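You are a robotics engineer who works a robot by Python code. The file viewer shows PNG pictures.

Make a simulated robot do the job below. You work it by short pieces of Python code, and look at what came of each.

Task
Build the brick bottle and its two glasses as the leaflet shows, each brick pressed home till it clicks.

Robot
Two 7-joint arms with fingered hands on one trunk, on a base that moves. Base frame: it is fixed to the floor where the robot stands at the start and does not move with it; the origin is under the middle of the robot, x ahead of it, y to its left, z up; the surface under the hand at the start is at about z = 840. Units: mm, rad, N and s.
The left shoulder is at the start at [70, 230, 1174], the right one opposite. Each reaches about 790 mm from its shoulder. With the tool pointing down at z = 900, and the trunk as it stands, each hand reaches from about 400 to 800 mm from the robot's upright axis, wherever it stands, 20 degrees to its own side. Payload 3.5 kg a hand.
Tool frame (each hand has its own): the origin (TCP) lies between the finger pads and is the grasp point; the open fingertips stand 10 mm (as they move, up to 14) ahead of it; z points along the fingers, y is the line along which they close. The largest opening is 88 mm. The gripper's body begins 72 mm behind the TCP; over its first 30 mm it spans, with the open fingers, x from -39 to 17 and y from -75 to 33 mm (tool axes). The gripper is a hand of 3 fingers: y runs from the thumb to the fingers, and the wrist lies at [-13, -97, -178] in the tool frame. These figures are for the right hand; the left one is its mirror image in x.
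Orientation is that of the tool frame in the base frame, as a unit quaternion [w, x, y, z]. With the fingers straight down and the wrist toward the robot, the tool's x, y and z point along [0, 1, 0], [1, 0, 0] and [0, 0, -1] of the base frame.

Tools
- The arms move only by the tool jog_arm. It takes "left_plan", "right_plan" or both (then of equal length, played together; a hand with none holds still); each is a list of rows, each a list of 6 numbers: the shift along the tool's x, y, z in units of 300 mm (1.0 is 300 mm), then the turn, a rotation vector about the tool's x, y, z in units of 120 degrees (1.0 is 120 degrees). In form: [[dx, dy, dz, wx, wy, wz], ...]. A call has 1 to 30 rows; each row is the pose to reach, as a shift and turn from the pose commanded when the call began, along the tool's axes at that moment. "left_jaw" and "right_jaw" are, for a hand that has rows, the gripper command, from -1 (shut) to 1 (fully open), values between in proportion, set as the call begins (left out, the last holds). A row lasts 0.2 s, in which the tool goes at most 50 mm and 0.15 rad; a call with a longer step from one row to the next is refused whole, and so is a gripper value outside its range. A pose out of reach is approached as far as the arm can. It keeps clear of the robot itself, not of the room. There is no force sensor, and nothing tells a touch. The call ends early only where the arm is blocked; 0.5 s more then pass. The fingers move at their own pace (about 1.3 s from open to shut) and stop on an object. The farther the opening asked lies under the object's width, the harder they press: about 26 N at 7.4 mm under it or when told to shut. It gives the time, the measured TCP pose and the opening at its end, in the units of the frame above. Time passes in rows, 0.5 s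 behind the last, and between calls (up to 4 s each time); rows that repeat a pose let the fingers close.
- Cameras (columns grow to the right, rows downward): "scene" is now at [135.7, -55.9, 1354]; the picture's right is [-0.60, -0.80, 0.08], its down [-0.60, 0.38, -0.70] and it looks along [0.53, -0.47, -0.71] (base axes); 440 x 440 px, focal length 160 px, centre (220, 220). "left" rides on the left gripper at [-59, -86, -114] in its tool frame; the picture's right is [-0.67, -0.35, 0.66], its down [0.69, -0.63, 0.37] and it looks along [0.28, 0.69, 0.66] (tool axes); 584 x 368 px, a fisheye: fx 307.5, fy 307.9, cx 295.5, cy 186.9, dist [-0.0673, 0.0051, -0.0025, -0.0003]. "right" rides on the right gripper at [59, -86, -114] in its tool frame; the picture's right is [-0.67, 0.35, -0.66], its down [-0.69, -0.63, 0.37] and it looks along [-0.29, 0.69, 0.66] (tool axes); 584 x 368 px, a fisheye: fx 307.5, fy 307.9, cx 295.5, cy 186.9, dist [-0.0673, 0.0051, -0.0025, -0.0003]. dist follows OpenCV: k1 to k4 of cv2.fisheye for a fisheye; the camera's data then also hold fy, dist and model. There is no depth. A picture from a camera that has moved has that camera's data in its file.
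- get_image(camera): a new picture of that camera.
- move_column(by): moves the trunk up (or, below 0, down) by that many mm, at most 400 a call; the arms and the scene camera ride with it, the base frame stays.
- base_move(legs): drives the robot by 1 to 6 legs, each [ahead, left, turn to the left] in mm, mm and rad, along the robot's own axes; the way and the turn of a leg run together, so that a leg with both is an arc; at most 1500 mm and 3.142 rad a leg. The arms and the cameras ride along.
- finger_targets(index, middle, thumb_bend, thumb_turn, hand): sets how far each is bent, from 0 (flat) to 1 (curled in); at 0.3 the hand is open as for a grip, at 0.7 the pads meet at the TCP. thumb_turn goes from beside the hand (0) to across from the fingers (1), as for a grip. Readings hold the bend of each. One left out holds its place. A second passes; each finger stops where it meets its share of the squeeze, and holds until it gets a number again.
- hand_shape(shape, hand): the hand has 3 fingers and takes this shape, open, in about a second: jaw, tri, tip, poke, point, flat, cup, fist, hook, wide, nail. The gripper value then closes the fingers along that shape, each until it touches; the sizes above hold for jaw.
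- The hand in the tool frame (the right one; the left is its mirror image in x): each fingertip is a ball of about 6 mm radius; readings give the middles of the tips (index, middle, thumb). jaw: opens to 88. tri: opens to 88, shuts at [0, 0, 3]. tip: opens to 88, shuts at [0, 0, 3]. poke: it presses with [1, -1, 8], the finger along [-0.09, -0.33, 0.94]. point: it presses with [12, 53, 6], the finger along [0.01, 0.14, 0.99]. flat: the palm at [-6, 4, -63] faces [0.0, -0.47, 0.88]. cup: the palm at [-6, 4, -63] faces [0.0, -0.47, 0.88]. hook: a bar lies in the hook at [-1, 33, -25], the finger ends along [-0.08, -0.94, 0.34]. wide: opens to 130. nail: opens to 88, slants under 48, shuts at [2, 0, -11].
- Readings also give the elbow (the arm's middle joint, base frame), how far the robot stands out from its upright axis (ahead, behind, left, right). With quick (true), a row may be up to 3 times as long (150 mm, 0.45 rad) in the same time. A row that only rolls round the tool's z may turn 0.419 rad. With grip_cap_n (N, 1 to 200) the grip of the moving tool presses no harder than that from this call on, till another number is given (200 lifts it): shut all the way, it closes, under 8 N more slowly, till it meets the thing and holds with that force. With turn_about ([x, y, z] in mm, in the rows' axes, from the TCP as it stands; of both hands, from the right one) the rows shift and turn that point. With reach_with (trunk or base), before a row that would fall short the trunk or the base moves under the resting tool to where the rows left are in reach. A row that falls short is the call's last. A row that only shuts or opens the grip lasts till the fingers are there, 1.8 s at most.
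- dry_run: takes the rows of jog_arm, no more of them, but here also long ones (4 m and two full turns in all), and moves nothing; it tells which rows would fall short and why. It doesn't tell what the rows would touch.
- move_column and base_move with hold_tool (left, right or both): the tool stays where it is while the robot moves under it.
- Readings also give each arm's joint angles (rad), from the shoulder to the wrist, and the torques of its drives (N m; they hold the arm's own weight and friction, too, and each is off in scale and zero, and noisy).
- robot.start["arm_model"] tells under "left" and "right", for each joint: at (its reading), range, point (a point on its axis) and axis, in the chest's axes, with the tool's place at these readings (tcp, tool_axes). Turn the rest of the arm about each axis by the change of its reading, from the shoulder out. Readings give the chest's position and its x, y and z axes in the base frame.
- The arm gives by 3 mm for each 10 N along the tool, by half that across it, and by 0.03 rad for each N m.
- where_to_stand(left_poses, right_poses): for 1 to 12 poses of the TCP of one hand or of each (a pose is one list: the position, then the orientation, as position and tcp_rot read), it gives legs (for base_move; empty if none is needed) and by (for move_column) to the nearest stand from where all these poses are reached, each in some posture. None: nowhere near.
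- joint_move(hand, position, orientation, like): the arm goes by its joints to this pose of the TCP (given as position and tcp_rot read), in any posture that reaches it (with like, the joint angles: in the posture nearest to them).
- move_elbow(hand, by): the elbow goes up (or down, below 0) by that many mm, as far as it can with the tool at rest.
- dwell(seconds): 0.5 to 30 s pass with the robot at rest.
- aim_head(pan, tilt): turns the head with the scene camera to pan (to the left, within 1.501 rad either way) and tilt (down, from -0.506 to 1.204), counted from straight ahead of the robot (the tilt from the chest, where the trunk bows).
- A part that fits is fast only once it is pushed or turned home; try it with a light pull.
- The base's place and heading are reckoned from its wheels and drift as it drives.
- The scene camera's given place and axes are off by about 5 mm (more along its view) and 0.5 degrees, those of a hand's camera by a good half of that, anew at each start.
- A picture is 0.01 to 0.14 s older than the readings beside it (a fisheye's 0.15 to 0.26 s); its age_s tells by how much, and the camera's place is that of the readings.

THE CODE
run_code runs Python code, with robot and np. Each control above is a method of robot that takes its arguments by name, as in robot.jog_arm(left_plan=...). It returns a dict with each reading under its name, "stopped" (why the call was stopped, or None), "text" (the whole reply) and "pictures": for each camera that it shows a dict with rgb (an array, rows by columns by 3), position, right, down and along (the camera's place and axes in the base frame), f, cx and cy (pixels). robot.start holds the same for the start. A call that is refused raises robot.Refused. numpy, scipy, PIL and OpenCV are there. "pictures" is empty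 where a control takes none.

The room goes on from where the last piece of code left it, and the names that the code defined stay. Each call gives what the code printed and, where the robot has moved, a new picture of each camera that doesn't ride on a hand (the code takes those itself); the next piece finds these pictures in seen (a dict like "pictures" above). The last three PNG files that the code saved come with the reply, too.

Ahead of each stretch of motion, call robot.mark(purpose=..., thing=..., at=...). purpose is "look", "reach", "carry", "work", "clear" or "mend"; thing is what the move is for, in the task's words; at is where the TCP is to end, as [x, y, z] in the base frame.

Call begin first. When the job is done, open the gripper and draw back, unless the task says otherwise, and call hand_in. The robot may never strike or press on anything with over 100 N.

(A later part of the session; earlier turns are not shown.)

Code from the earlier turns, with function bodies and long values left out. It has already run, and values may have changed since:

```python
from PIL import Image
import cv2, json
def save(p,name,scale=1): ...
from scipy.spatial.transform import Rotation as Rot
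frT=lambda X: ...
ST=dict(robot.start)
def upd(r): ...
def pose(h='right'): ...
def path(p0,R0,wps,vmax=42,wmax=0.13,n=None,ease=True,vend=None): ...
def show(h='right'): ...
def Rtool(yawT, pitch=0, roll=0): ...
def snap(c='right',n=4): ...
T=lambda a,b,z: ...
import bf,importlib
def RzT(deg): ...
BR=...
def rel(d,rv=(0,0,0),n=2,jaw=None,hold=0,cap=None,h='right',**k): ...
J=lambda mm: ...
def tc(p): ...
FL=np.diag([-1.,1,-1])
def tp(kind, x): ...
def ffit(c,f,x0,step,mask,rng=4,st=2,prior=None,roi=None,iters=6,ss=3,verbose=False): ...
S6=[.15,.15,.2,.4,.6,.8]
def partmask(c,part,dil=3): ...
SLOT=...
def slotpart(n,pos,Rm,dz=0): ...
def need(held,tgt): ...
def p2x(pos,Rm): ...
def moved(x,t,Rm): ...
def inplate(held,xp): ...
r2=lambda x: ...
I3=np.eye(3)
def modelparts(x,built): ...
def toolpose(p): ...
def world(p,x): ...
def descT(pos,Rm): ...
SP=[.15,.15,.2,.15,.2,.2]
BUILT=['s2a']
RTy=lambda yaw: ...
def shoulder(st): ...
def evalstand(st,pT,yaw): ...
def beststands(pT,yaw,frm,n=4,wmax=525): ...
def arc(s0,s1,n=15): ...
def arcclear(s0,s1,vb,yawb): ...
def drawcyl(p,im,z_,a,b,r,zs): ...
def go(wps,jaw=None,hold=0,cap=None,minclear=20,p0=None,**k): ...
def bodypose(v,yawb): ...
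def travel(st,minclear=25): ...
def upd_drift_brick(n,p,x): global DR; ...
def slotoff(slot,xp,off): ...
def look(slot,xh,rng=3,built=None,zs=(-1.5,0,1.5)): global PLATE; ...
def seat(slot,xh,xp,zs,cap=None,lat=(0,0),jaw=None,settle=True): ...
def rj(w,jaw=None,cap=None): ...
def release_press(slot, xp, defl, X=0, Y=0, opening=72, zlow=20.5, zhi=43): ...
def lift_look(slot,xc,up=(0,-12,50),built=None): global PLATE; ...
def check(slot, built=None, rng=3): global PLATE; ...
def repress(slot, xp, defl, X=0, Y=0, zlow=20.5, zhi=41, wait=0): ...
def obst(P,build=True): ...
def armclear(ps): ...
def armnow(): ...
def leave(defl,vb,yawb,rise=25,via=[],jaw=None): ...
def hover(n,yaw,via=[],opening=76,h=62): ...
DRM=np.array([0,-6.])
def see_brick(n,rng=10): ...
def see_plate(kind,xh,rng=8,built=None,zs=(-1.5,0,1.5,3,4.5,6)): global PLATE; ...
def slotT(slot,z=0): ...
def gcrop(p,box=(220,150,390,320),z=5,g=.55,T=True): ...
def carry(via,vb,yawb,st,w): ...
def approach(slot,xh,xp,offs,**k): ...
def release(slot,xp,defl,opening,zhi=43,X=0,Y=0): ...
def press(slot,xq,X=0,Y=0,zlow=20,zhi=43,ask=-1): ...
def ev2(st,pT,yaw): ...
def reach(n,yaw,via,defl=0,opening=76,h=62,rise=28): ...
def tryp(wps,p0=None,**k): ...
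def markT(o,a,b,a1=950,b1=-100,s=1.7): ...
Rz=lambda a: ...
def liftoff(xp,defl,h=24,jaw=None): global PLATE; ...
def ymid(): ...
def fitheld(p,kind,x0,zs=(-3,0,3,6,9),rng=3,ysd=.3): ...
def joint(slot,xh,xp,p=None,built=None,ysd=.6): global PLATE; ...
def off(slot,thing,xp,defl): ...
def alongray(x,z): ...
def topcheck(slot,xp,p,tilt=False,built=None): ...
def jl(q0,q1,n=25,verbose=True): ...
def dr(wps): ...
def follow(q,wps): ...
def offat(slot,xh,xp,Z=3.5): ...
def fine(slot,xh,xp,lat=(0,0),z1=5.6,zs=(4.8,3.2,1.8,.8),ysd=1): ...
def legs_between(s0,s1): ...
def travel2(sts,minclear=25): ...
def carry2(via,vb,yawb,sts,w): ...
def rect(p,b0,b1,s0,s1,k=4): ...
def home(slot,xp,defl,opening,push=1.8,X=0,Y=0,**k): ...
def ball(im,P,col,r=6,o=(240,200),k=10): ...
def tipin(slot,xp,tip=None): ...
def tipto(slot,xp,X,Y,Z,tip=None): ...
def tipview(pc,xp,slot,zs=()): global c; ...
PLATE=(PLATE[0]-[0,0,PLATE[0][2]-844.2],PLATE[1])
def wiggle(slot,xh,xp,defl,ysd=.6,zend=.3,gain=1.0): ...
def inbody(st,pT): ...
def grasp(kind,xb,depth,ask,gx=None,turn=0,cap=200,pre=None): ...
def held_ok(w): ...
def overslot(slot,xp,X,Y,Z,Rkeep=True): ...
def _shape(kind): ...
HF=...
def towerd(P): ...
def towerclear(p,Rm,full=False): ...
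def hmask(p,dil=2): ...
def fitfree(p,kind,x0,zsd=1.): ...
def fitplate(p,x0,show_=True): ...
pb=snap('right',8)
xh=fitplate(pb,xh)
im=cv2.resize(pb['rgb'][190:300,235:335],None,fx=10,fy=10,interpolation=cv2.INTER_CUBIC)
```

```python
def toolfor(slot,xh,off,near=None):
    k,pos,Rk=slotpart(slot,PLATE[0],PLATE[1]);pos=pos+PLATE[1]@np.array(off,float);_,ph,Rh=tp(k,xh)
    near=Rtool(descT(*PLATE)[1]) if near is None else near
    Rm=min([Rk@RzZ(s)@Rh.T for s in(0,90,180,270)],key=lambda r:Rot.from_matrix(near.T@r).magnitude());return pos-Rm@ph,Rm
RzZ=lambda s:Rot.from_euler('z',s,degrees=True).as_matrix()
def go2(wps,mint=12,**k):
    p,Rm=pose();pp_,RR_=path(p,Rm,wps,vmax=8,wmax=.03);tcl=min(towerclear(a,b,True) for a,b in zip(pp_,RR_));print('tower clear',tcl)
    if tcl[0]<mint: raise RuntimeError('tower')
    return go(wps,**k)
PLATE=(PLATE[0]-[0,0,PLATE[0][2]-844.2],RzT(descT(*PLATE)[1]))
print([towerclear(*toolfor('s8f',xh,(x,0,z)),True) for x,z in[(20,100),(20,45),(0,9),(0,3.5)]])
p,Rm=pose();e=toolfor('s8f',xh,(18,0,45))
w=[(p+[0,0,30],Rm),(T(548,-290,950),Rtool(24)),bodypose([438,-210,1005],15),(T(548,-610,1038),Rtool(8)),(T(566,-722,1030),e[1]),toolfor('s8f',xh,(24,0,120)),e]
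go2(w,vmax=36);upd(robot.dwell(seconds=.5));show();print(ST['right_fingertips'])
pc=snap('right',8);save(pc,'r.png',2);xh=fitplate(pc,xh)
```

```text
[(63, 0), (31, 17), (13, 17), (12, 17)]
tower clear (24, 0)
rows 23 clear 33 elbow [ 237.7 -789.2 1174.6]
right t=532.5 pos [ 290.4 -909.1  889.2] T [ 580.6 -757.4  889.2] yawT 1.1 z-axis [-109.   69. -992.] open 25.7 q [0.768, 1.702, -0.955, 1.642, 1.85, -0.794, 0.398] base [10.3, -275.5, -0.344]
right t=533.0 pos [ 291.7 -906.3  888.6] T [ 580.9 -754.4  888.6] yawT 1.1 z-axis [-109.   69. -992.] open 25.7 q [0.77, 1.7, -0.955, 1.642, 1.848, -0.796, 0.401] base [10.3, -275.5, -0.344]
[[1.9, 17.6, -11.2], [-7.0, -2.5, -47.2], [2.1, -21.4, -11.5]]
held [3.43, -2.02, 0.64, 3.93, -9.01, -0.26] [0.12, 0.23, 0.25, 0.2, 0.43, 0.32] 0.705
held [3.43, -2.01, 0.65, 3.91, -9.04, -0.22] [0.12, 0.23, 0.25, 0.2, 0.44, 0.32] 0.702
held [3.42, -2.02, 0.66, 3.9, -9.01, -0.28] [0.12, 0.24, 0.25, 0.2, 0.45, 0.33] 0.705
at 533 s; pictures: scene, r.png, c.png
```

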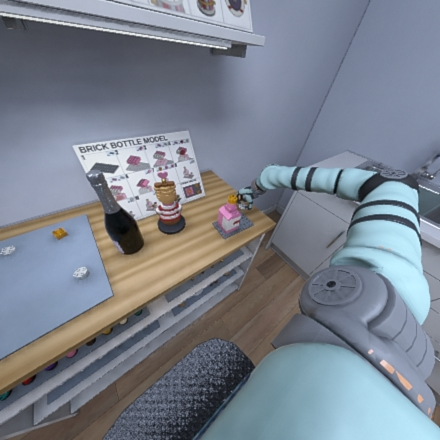

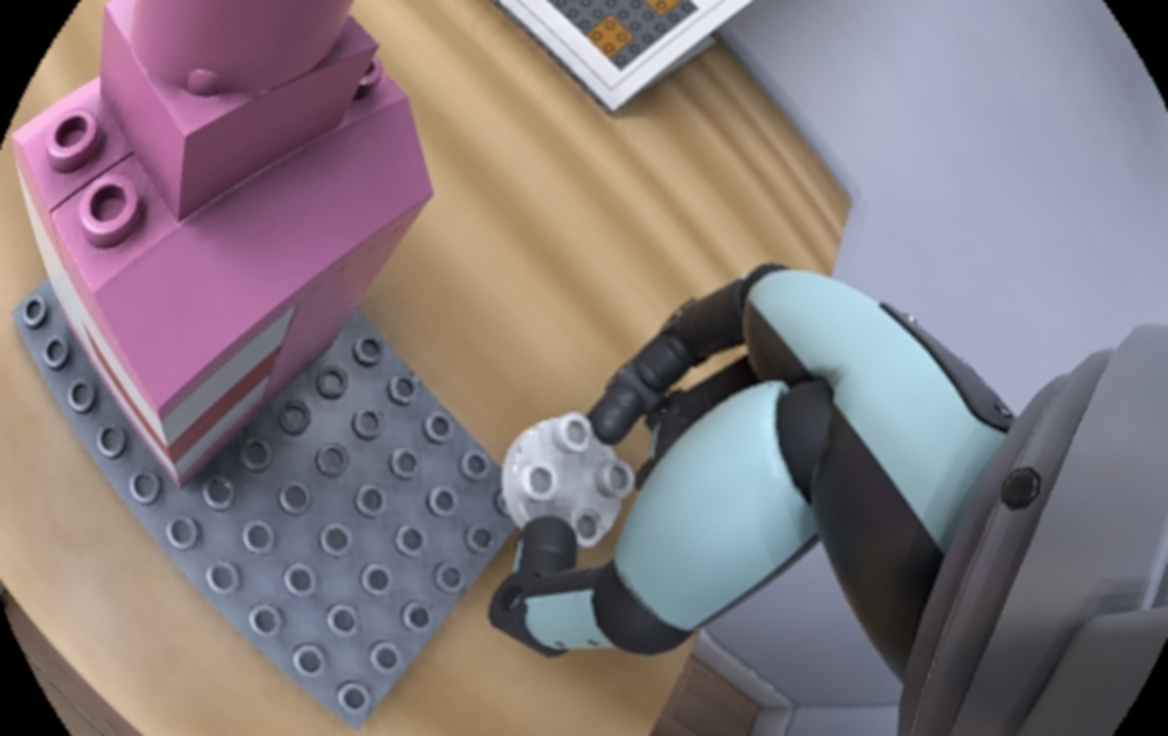

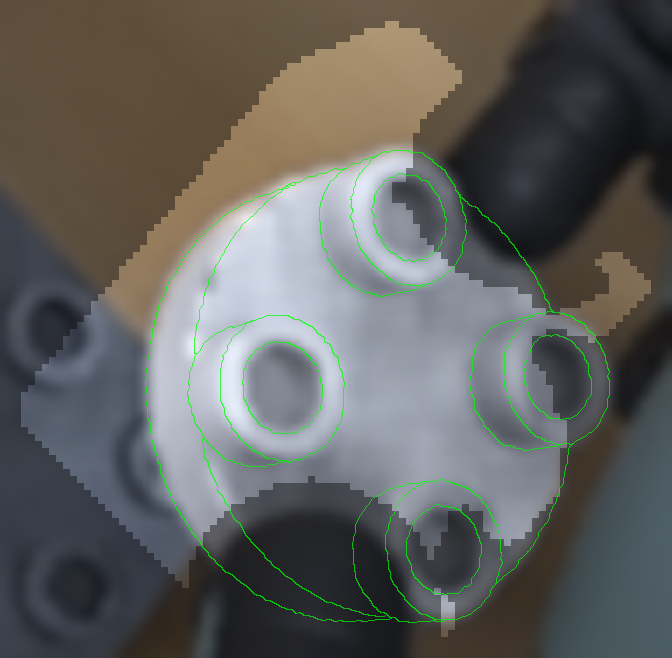

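```python
LOW=['s2a','s2b','s3p','s3w','s4r','s4p','s5p','s5w','s6r']
def gl(): return LOW+[s for s in BUILT if s[:2] in('s8','s9','s1')]
def gmask(p):
    m=hmask(p).copy();m[:,:70]=True;m[:110]=True;return m
def jointg(slot,xh,xp,p=None,rng=0,ysd=None):
    global PLATE
    kind=SLOT[slot][0];built=[s for s in gl() if s!=slot]
    p=p or snap('right',10);c=tc(p);m=gmask(p)
    if rng: xp,sd,v=ffit(c,lambda x:modelparts(x,built),np.array(xp,float),SP,m|partmask(c,tp(kind,xh)),rng=rng,st=1.5,ss=2,prior=(np.array(xp,float),[30,30,3,10,.5,.5]),iters=4)
    x0=np.r_[xp,xh];pr=x0.copy()
    if ysd: pr[7]=ymid()
    x,sd,v=ffit(c,lambda x:modelparts(x[:6],built)+[tp(kind,x[6:])],x0,list(SP)+list(S6),m,rng=0,ss=2,iters=8,prior=(pr,[30,30,3,10,.5,.5,5,ysd or 2,5,10,5,5]))
    xp,xh=x[:6],x[6:];PLATE=world(p,xp);pos,ang=inplate(tp(kind,xh),xp);ang[0]=(ang[0]+45)%90-45
    print('joint held',r2(xh),r2(sd[6:]),'plate',r2(xp),round(v.cost,2),descT(*PLATE),'| off slot',r2(pos-SLOT[slot][1:4]),r2(ang))
    Image.fromarray(bf.overlay(v,4)).save('c.png');return xh,xp,p
def predp():
    P,Rm=pose();return p2x(Rm.T@(PLATE[0]-P),Rm.T@PLATE[1])
xh=np.array([3.25,-2,.63,4.6,-8,-1])
xh,xp,pc=jointg('s8f',xh,predp(),pc,rng=5)
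print(towerclear(*toolfor('s8f',xh,(0,0,3.5)),True))
xp=approach('s8f',xh,xp,[(3,0,20),(0,0,9)],vmax=18)
xh,xp,pc=jointg('s8f',xh,xp,rng=2);save(pc,'r.png',2)
```

```text
joint held [3.4, -1.93, 0.73, 3.97, -9.09, -0.38] [0.08, 0.16, 0.18, 0.15, 0.32, 0.24] plate [71.16, -21.89, 50.38, 5.57, -7.21, -1.85] 0.44 ([552.35, -682.17, 844.39], -4.6) | off slot [18.44, 0.5, 44.55] [1.46, 1.73, 1.63]
(5, 17)
right t=534.8 pos [ 299.4 -891.7  853. ] T [ 583.2 -738.   853. ] yawT -0.4 z-axis [-139.   63. -988.] open 25.7 q [0.834, 1.642, -1.065, 1.672, 1.679, -0.778, 0.571] base [10.3, -275.5, -0.344]
joint held [3.17, -1.5, 1.25, 3.89, -9.41, -0.88] [0.09, 0.17, 0.18, 0.17, 0.3, 0.31] plate [52.98, -29.11, 15.62, 4.12, -8.72, -0.74] 0.37 ([552.8, -683.51, 842.83], -4.5) | off slot [-0.28, 0.93, 9.38] [0.24, 0.7, -0.09]
at 535 s; pictures: scene, c.png, r.png
```

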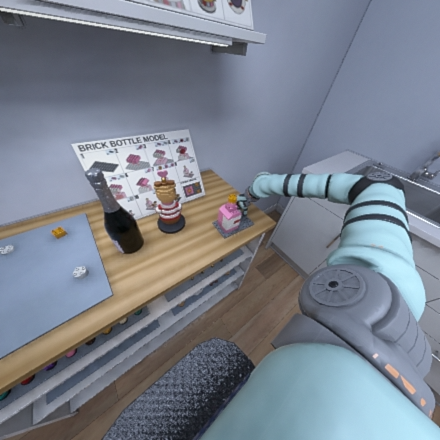

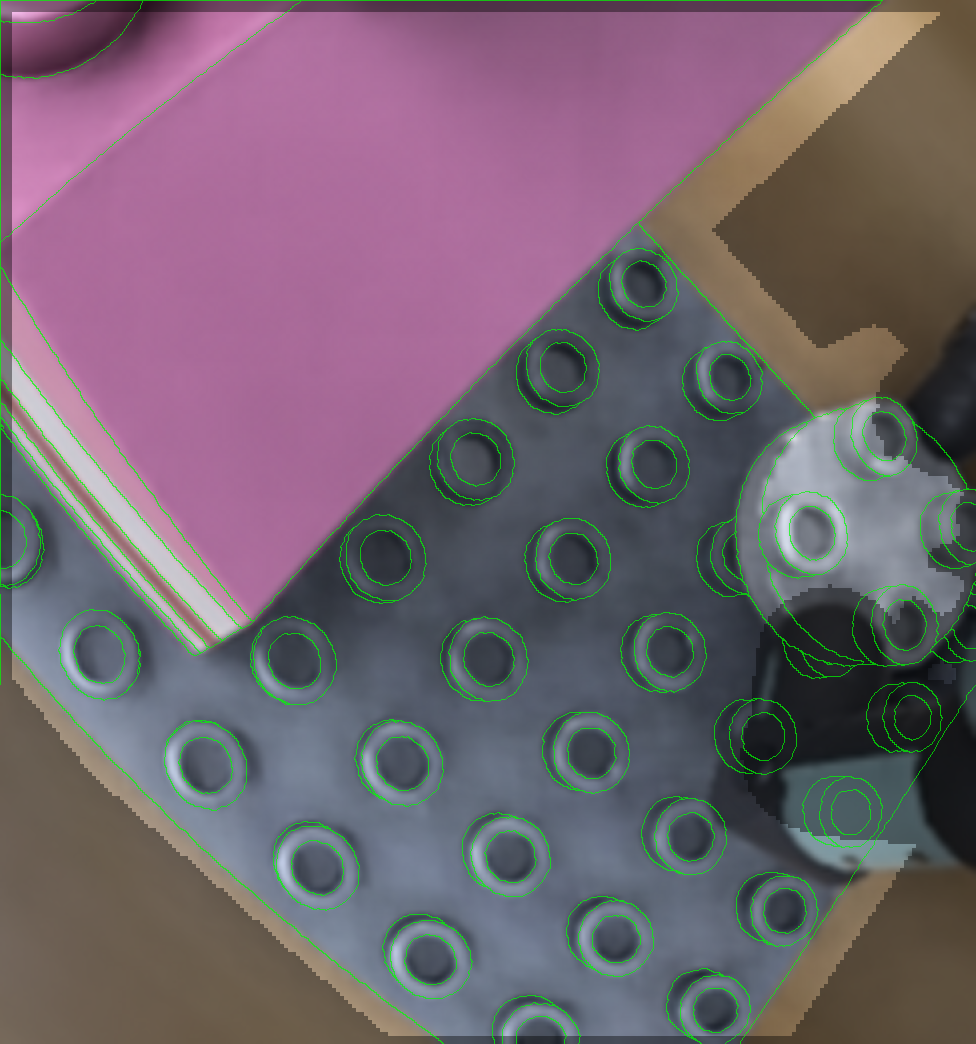

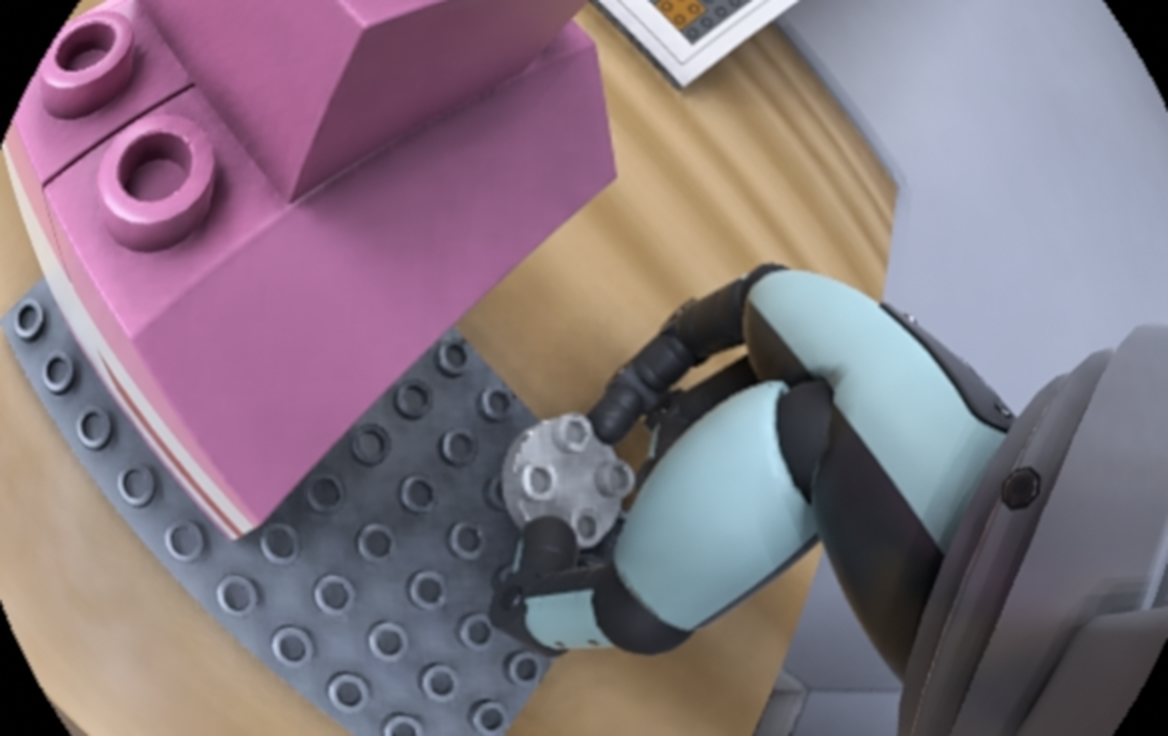

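```python
print(SLOT);print(LOW,BUILT);print(BR);print(xh,xp,DRM)
p=snap('right',10);save(p,'r.png',2)
```

```text
{'s2a': ('24', -16, 0, 0, 0), 's2b': ('24', -48, 0, 0, 0), 's3p': ('24', -32, 16, 19.2, 90), 's3w': ('24', -32, -16, 19.2, 90), 's4p': ('24', -32, 16, 38.4, 90), 's4w': ('22', -48, -16, 38.4, 0), 's4r': ('22', -16, -16, 38.4, 0), 's5p': ('24', -32, 16, 57.599999999999994, 90), 's5w': ('24', -32, -16, 57.599999999999994, 90), 's6r': ('slope', -16, 0, 76.8, 0), 's6l': ('slope', -48, 0, 76.8, 180), 's7a': ('22', -32, 0, 96.0, 0), 's7b': ('round', -32, 0, 115.19999999999999, 0), 's7c': ('round', -32, 0, 134.4, 0), 's8f': ('rplate', 48, 32, 0, 0), 's8n': ('rplate', 48, -32, 0, 0), 's9f': ('round', 48, 32, 6.4, 0), 's9n': ('round', 48, -32, 6.4, 0), 's10f': ('22', 48, 32, 25.6, 0), 's10n': ('22', 48, -32, 25.6, 0)}
['s2a', 's2b', 's3p', 's3w', 's4r', 's4p', 's5p', 's5w', 's6r'] ['s2a', 's2b', 's3p', 's3w', 's4w', 's4r', 's4p', 's5p', 's5w', 's6r', 's6l', 's7a', 's7b', 's7c']
{'Wp1': ['rplate', 556.6031945765101, -176.84476425519713, 23.975486342740044], 'Wp2': ['rplate', 856.6075542248481, 24.093743868460162, -7.047461669187401], 'Wr1': ['round', 639.8917418211806, -149.98275537885448, -25.400036050845937], 'Wr2': ['round', 738.6164055891021, 113.32394242677924, 12.550773516535964], 'O1': ['22', 682.6751933756507, 91.64414271770788, 42.762491818535864], 'O2': ['22', 848, -111, 18]}
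[ 3.2 -1.5  1.2  3.9 -9.4 -0.9] [ 53.  -29.1  15.6   4.1  -8.7  -0.7] [1.8 0.4]
at 535 s; pictures: r.png
```

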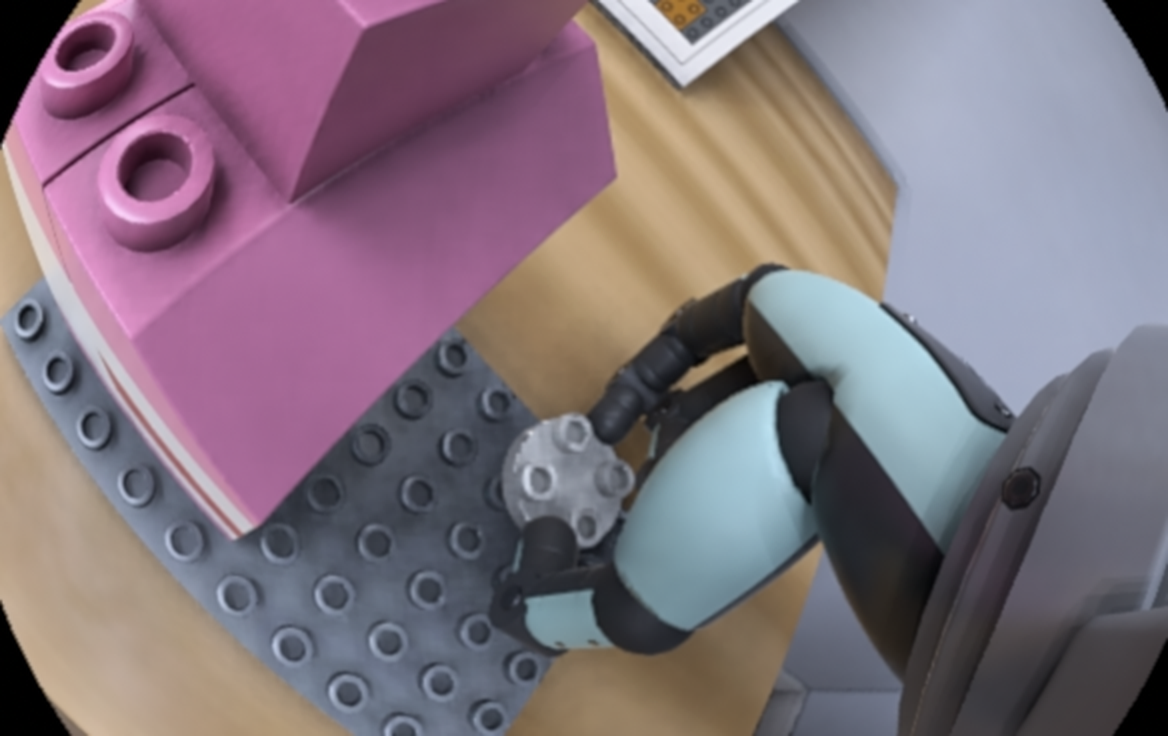

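```python
BR.pop('Wp1',None)
robot.mark(purpose='work',thing='white round plate of the far glass',at=list(toolfor('s8f',xh,(0,0,1.5),near=pose()[1])[0]))
w=need(tp('rplate',xh),slotoff('s8f',xp,(0,0,5.6)));print(w[0],np.degrees(Rot.from_matrix(w[1]).as_rotvec()))
xc=seat('s8f',xh,xp,[7.5,5.6]);xh,xp,pc=jointg('s8f',xh,xc);offat('s8f',xh,xp);save(pc,'r.png',2);print(towerclear(*pose()))
```

```text
[-0.3 -0.4  3.9] [0.7 0.2 0.2]
right t=536.0 pos [ 298.2 -891.3  850.8] T [ 581.9 -738.   850.8] yawT -0.8 z-axis [-152.   69. -986.] open 25.7 q [0.836, 1.634, -1.07, 1.665, 1.676, -0.794, 0.586] base [10.3, -275.5, -0.344]
F [ 0.5  0.3 -0.8] [[1.9, 17.6, -11.2], [-7.0, -2.5, -47.2], [2.1, -21.4, -11.5]]
joint held [3.24, -1.62, 1.23, 3.69, -8.98, -0.62] [0.11, 0.21, 0.22, 0.18, 0.31, 0.32] plate [52.85, -28.85, 12.11, 3.67, -9.48, -0.67] 0.36 ([553.36, -683.51, 843.89], -4.6) | off slot [-0.23, -0.26, 5.67] [-0.02, -0.51, 0.01]
at Z=3.5 [0.73, 1.08, 3.5]
6.102388865786402
at 536 s; pictures: scene, c.png, r.png
```

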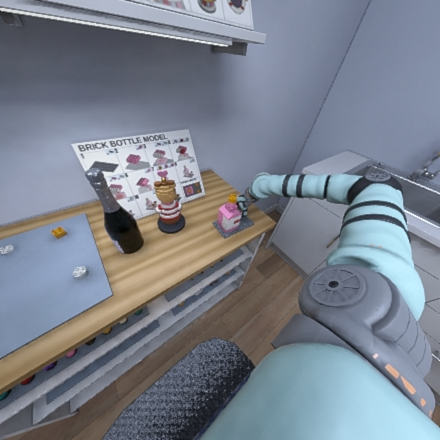

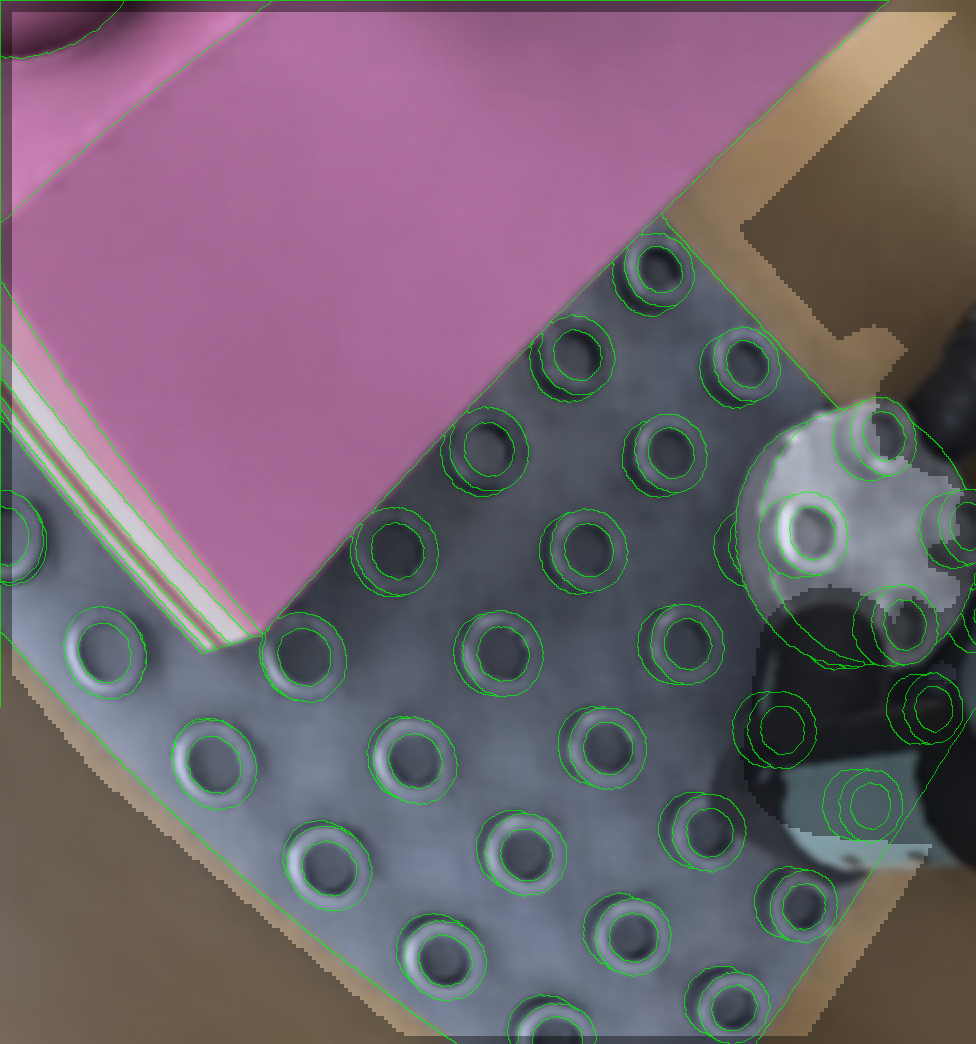

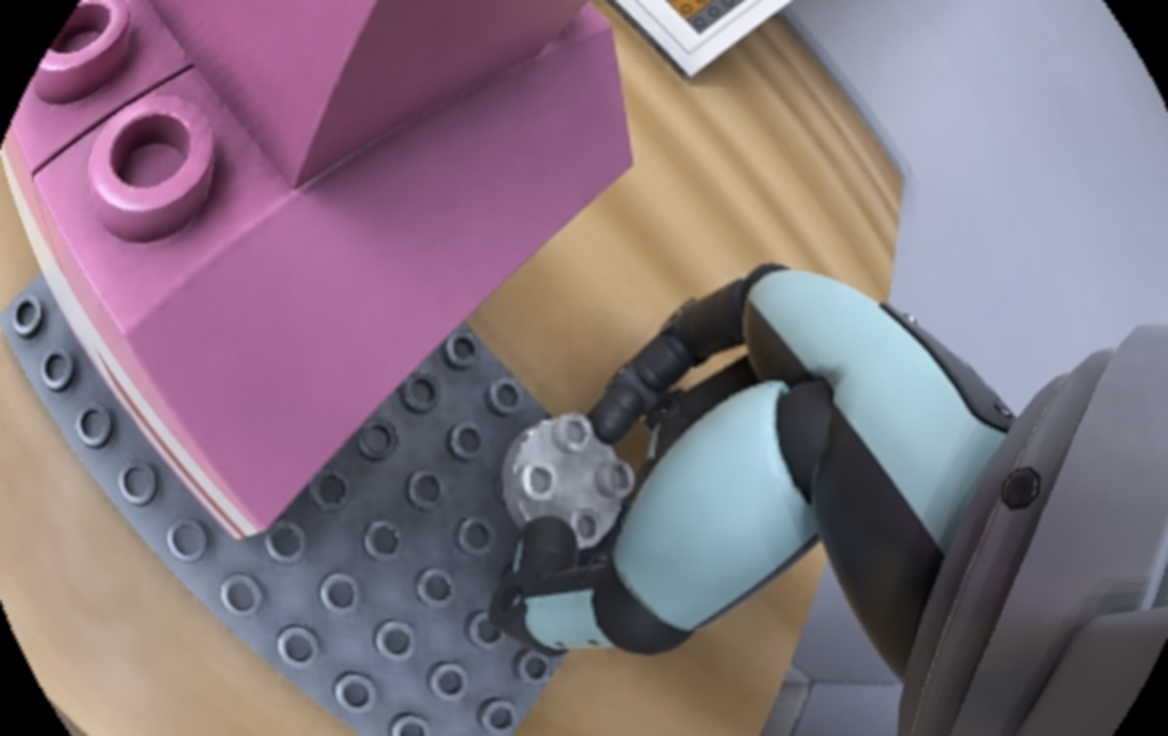

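```python
xc=seat('s8f',xh,xp,[4.8,3.4,2.2]);xh,xp,pc=jointg('s8f',xh,xc+[0,0,1,0,0,0]);defl=xp[2]-xc[2];print('deflection',defl);offat('s8f',xh,xp);save(pc,'r.png',2);print(towerclear(*pose()))
```

```text
right t=538.1 pos [ 298.2 -890.3  846.5] T [ 581.6 -737.1  846.5] yawT -1.0 z-axis [-146.   61. -987.] open 26.0 q [0.827, 1.63, -1.072, 1.667, 1.653, -0.777, 0.592] base [10.3, -275.5, -0.344]
F [-0.6 -0.5 -2.2] [[1.9, 17.6, -11.2], [-7.0, -2.5, -47.2], [2.1, -21.4, -11.5]]
joint held [3.53, -1.78, 0.58, 3.55, -10.22, 0.09] [0.09, 0.15, 0.17, 0.19, 0.3, 0.35] plate [53.54, -29.72, 8.67, 3.92, -9.04, -0.41] 0.35 ([552.04, -682.4, 843.21], -4.8) | off slot [-0.04, 0.19, 3.25] [0.33, 1.15, 0.57]
deflection 0.22833979050835396
at Z=3.5 [-0.16, 0.03, 3.5]
5.817031894727229
at 538 s; pictures: scene, c.png, r.png
```

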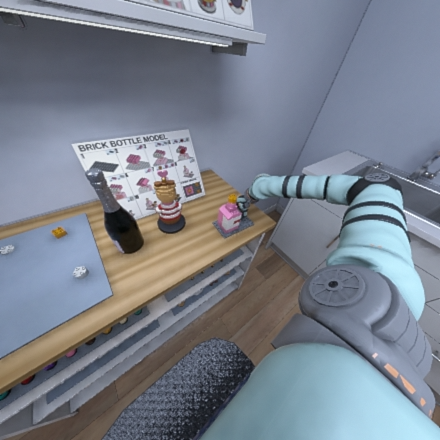

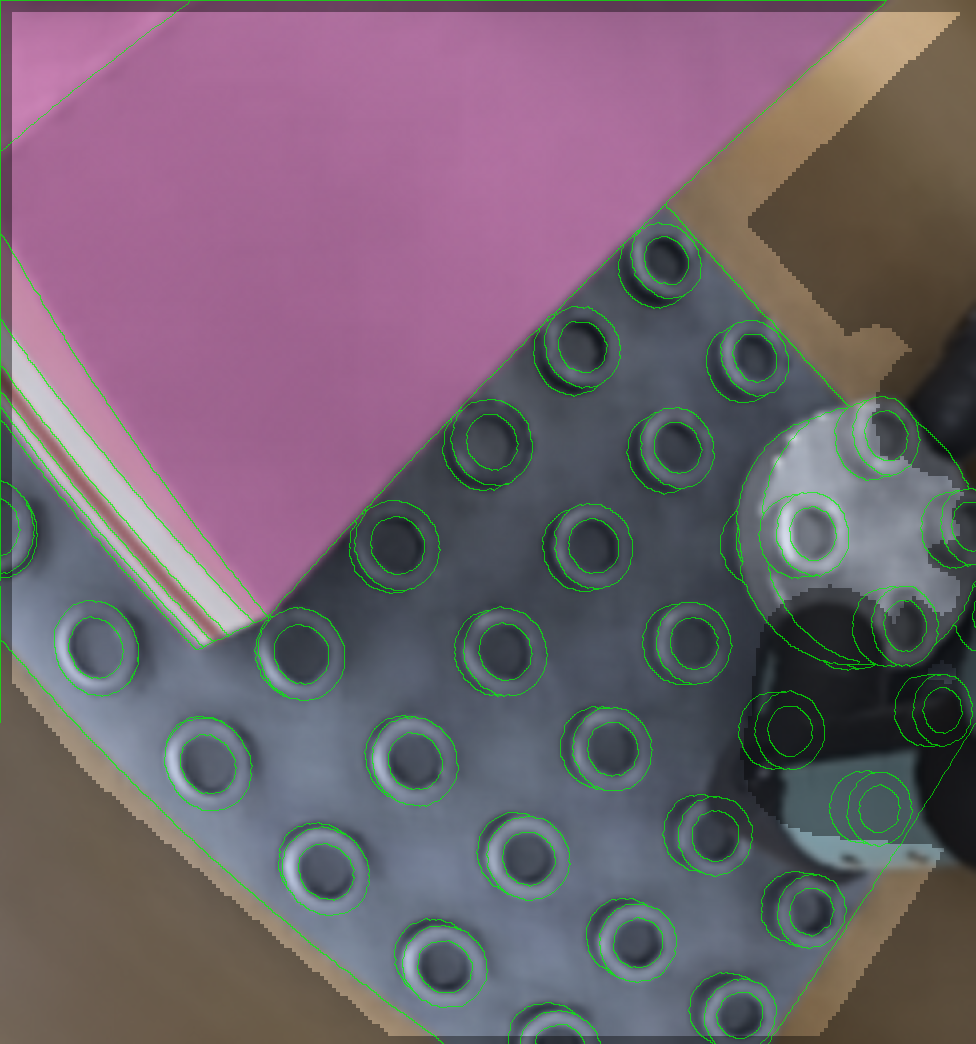

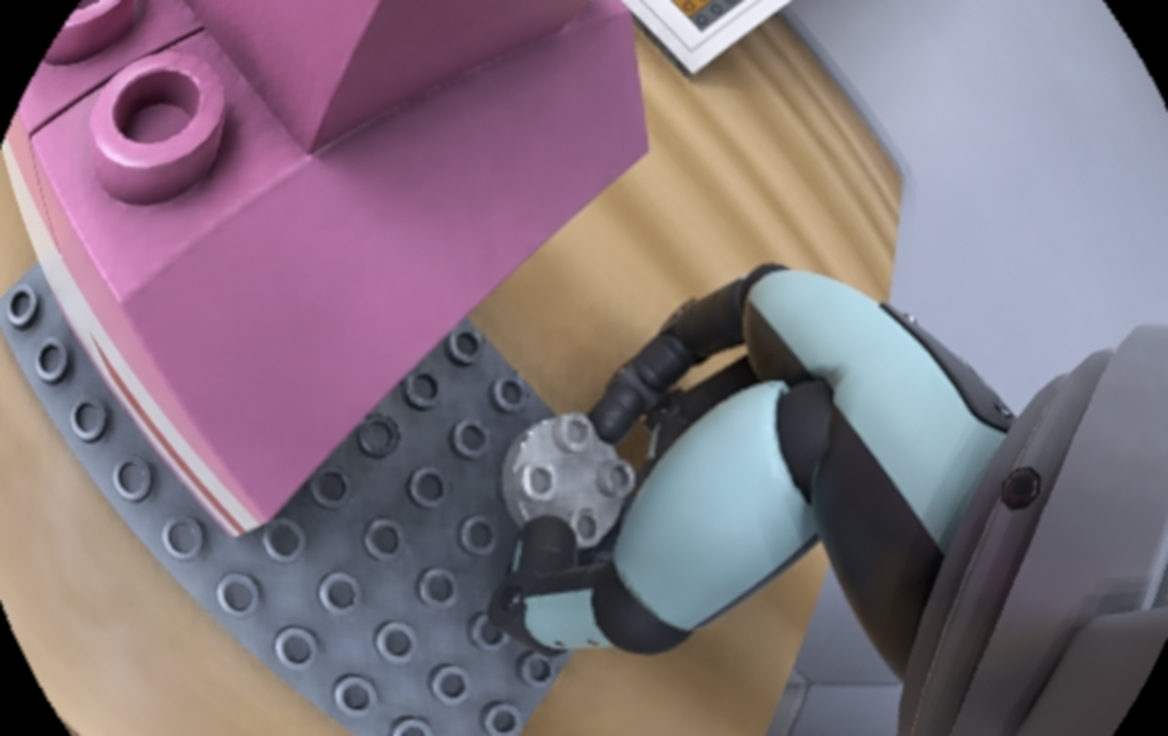

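```python
_,pp,Rp=tp('base',xp)
for y in(-23,-18,14,19): print(y,Rp.T@(np.array([3,y,-1.8])-pp))
P,Rm=pose()
for psi in(0,4,8,12,15,20):
    Rw=PLATE[1]@RzZ(psi)@FL.T
    print(psi,[towerclear(PLATE[0]+PLATE[1]@np.array([48,32,z])-Rw@np.array([1,-1,0]),Rw,True) for z in(8,20,30,45)], np.degrees(Rot.from_matrix(Rm.T@Rw).as_rotvec()))
print(HF.shape)
```

```text
-23 [49.9 11.7  8.9]
-18 [49.6 16.6  8.1]
14 [47.4 48.2  3.1]
19 [47.1 53.1  2.3]
0 [(11, 17), (16, 17), (16, 17), (17, 17)] [-9.1 -0.   3.8]
4 [(14, 17), (22, 17), (22, 17), (23, 17)] [-9.1 -0.4 -0.2]
8 [(19, 17), (27, 17), (28, 17), (29, 17)] [-9.1 -0.7 -4.2]
12 [(24, 17), (32, 17), (34, 5), (35, 17)] [-9.  -1.  -8.2]
15 [(28, 17), (32, 5), (32, 5), (35, 5)] [ -9.   -1.2 -11.2]
20 [(30, 5), (30, 5), (30, 5), (33, 5)] [ -9.   -1.6 -16.2]
(20, 4)
at 538 s; pictures: none, as the robot has not moved
```

```python
def overslot2(slot,xp,X,Y,Z,psi):
    _,pp,Rp=tp('base',xp);pos=pp+Rp@(np.array(SLOT[slot][1:4],float)+[X,Y,Z]);Rm=Rp@RzZ(psi)@FL.T
    return pos-Rm@np.array([1.0,-1.0,0]),Rm
_,pp,Rp=tp('base',xp);up=Rp[:,2]
rj([(-up*1.3,I3)]);xq=moved(xp,-up*1.3,I3)
t,Rm_=overslot2('s8f',xq,0,0,31,10)
hR=Rot.from_rotvec(Rot.from_matrix(Rm_).as_rotvec()*.5).as_matrix()
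w=[(up*.8,I3),(up*.8,I3),(up*1.3,I3),(up*10,I3),(t*.75,hR),(t,Rm_)]
rj(w,jaw=J(41));xq=moved(xq,t,Rm_);upd(robot.dwell(seconds=.5));show();print(towerclear(*pose()))
p=snap('right',8);save(p,'r.png',2)
```

```text
right t=541.7 pos [ 297.5 -888.4  873.6] T [ 580.3 -735.6  873.6] yawT 5.2 z-axis [   -4.     5. -1000.] open 40.9 q [0.754, 1.744, -1.037, 1.766, 1.625, -0.532, 0.431] base [10.3, -275.5, -0.344]
32.64558105183731
at 542 s; pictures: scene, r.png
```

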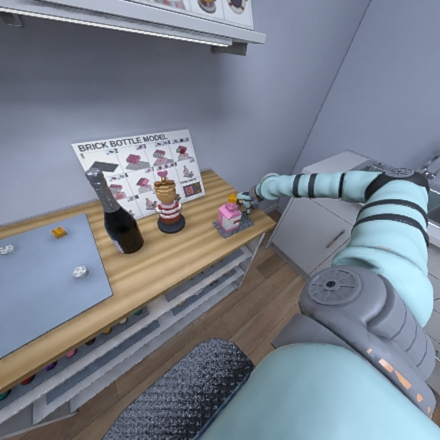

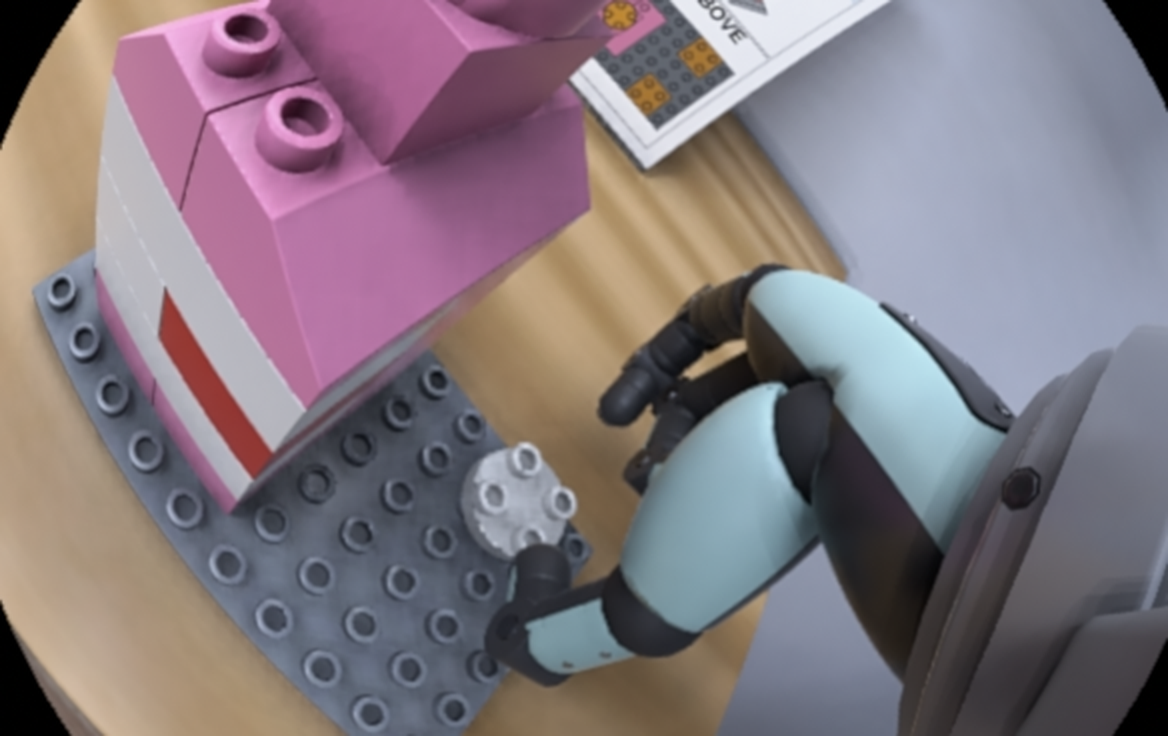

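```python
def checkg(slot,rng=3,p=None,lat=False,z0=0):
    global PLATE
    built=[s for s in gl() if s!=slot]
    p=p or snap('right',8);c=tc(p);m=gmask(p);P,Rm=toolpose(p);x0=p2x(Rm.T@(PLATE[0]-P),Rm.T@PLATE[1])
    x,sd,v=ffit(c,lambda x:modelparts(x,built)+[slotoff(slot,x,(0,0,z0))],x0,SP,m,rng=rng,st=1.5,ss=2,prior=(x0,[30,30,3,10,.5,.5]),iters=4)
    PLATE=world(p,x);print('plate pred',r2(x0),'fit',r2(x),round(v.cost,2),'world',descT(*PLATE))
    def f(y):
        k,pos,Rk=slotoff(slot,y[:6],(0,0,y[6]));_,pp,Rp=tp('base',y[:6])
        return modelparts(y[:6],built)+[(k,pos,Rp@Rot.from_rotvec(np.radians([y[7],y[8],0])).as_matrix()@Rp.T@Rk)]
    y,sd=bf.fit([v],lambda y:[f(y)],list(x)+[z0,0,0],SP+[.25,.6,.8],iters=7)
    print(slot,'height %.2f tilt about X %.2f about Y %.2f'%tuple(y[6:]),r2(sd[6:]))
    Image.fromarray(bf.overlay(v,4)).save('c.png');save(p,'r.png',2);return y[:6],p
xp,pc=checkg('s8f',p=p,z0=2)
Image.fromarray(p['rgb'][0:90,270:420]).resize((900,540),Image.LANCZOS).save('z.png')
```

```text
plate pred [54.94, -23.49, 30.88, 10.02, -0.12, -0.16] fit [53.89, -23.24, 29.89, 10.18, -0.14, -0.23] 0.39 world ([552.38, -683.42, 844.2], -5.0)
s8f height 3.20 tilt about X 1.42 about Y 0.17 [0.04, 0.13, 0.11]
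at 542 s; pictures: c.png, r.png, z.png
```

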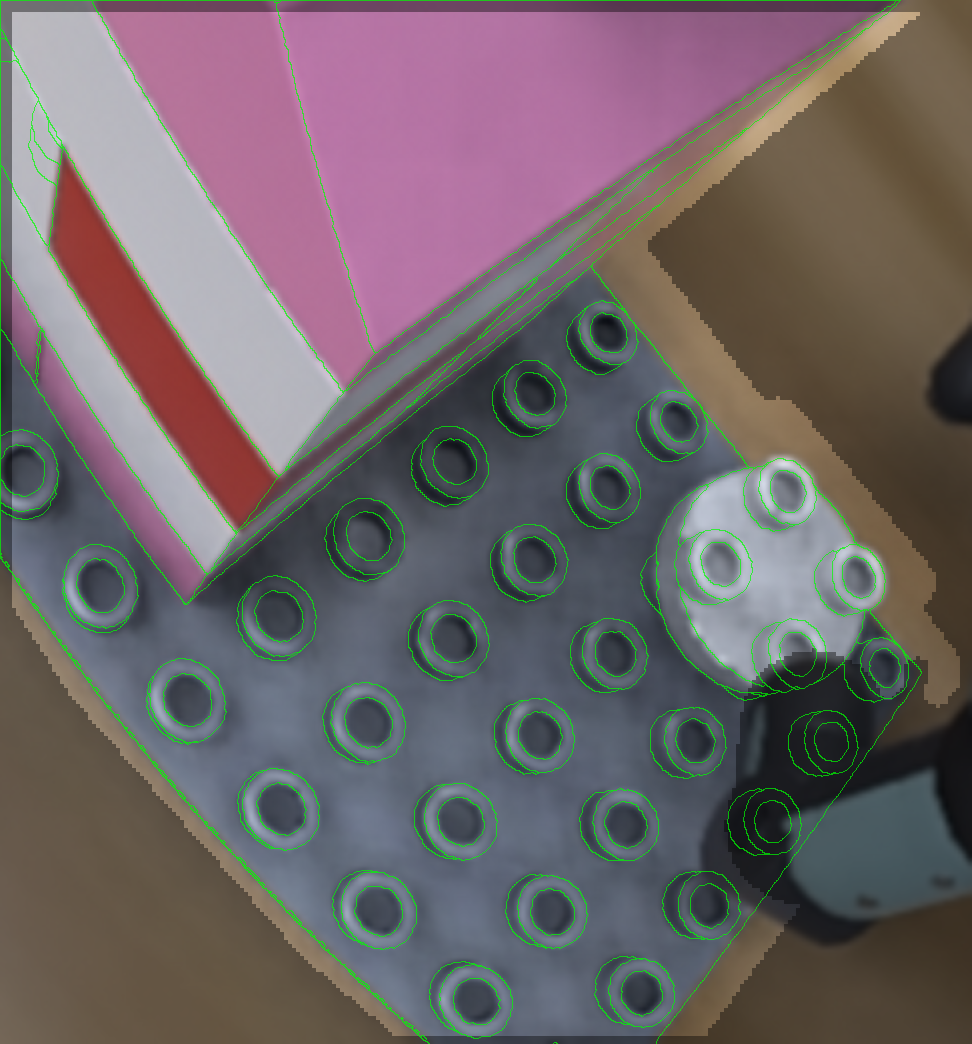

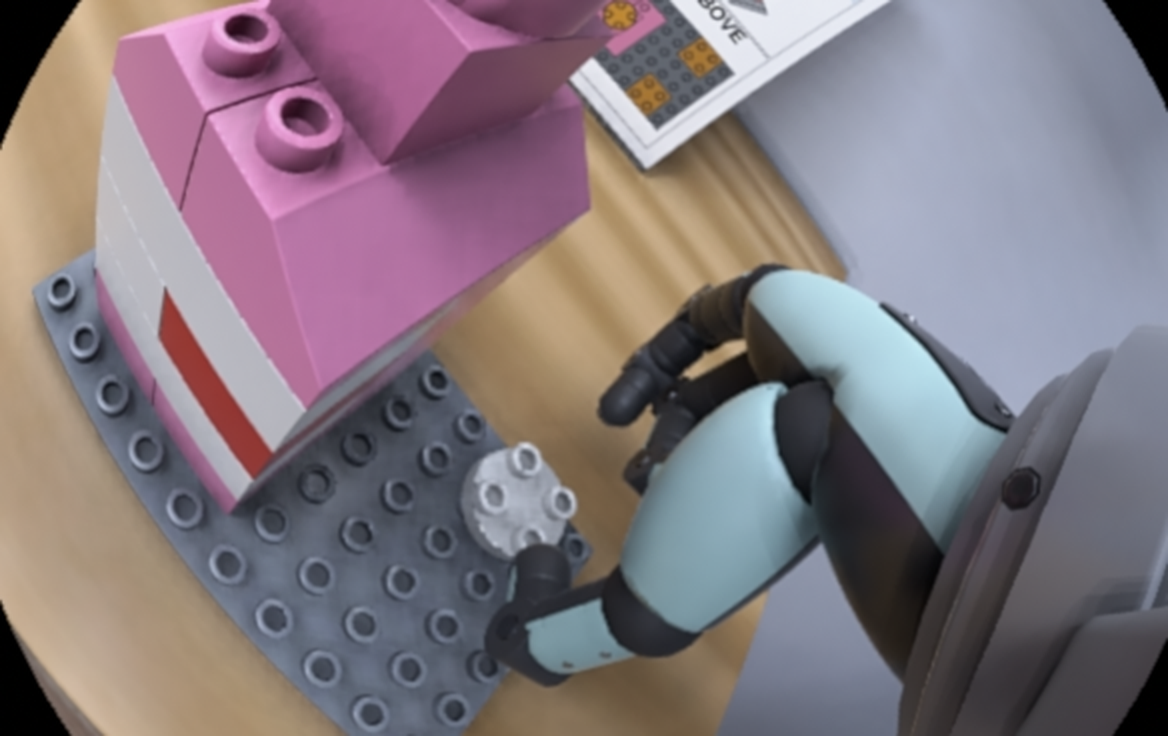

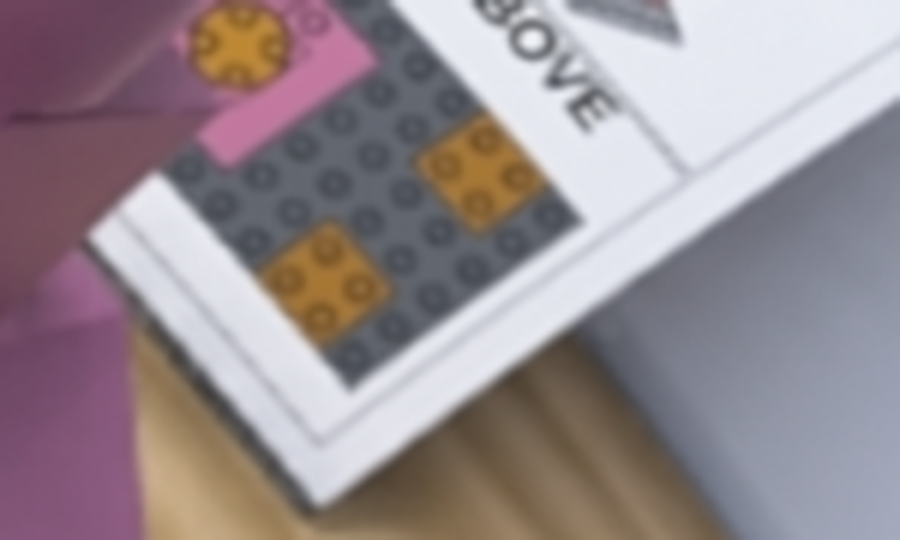

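```python
robot.mark(purpose='work',thing='white round plate of the far glass',at=list(PLATE[0]+PLATE[1]@np.array([48,32,10.])))
upd(robot.hand_shape(shape='jaw',hand='right'))
xc=press('s8f',xp,zlow=8.3,zhi=30.5)
xp,pc=checkg('s8f');defl=xp[2]-xc[2];print('deflection',defl,ST['right_fingertips'],towerclear(*pose()))
```

```text
shut to 16.5
right t=550.0 pos [ 300.  -886.9  861. ] T [ 582.1 -733.3  861. ] yawT 5.4 z-axis [   10.   -10. -1000.] open 16.1 q [0.737, 1.709, -1.04, 1.749, 1.541, -0.501, 0.469] base [10.3, -275.5, -0.344]
F [ -6.7   2.8 -10.8]
plate pred [52.63, -26.03, 16.25, 10.32, 0.79, 0.33] fit [52.71, -25.29, 16.43, 10.18, 0.79, 0.37] 0.34 world ([553.12, -683.27, 844.02], -4.9)
s8f height 0.17 tilt about X 1.19 about Y -0.08 [0.16, 0.37, 0.25]
deflection 8.157805414141624 [[4.9, 35.6, 6.0], [-7.9, -3.7, 0.4], [0.6, 5.8, -0.7]] 26.64619213486509
at 550 s; pictures: scene, c.png, r.png
```

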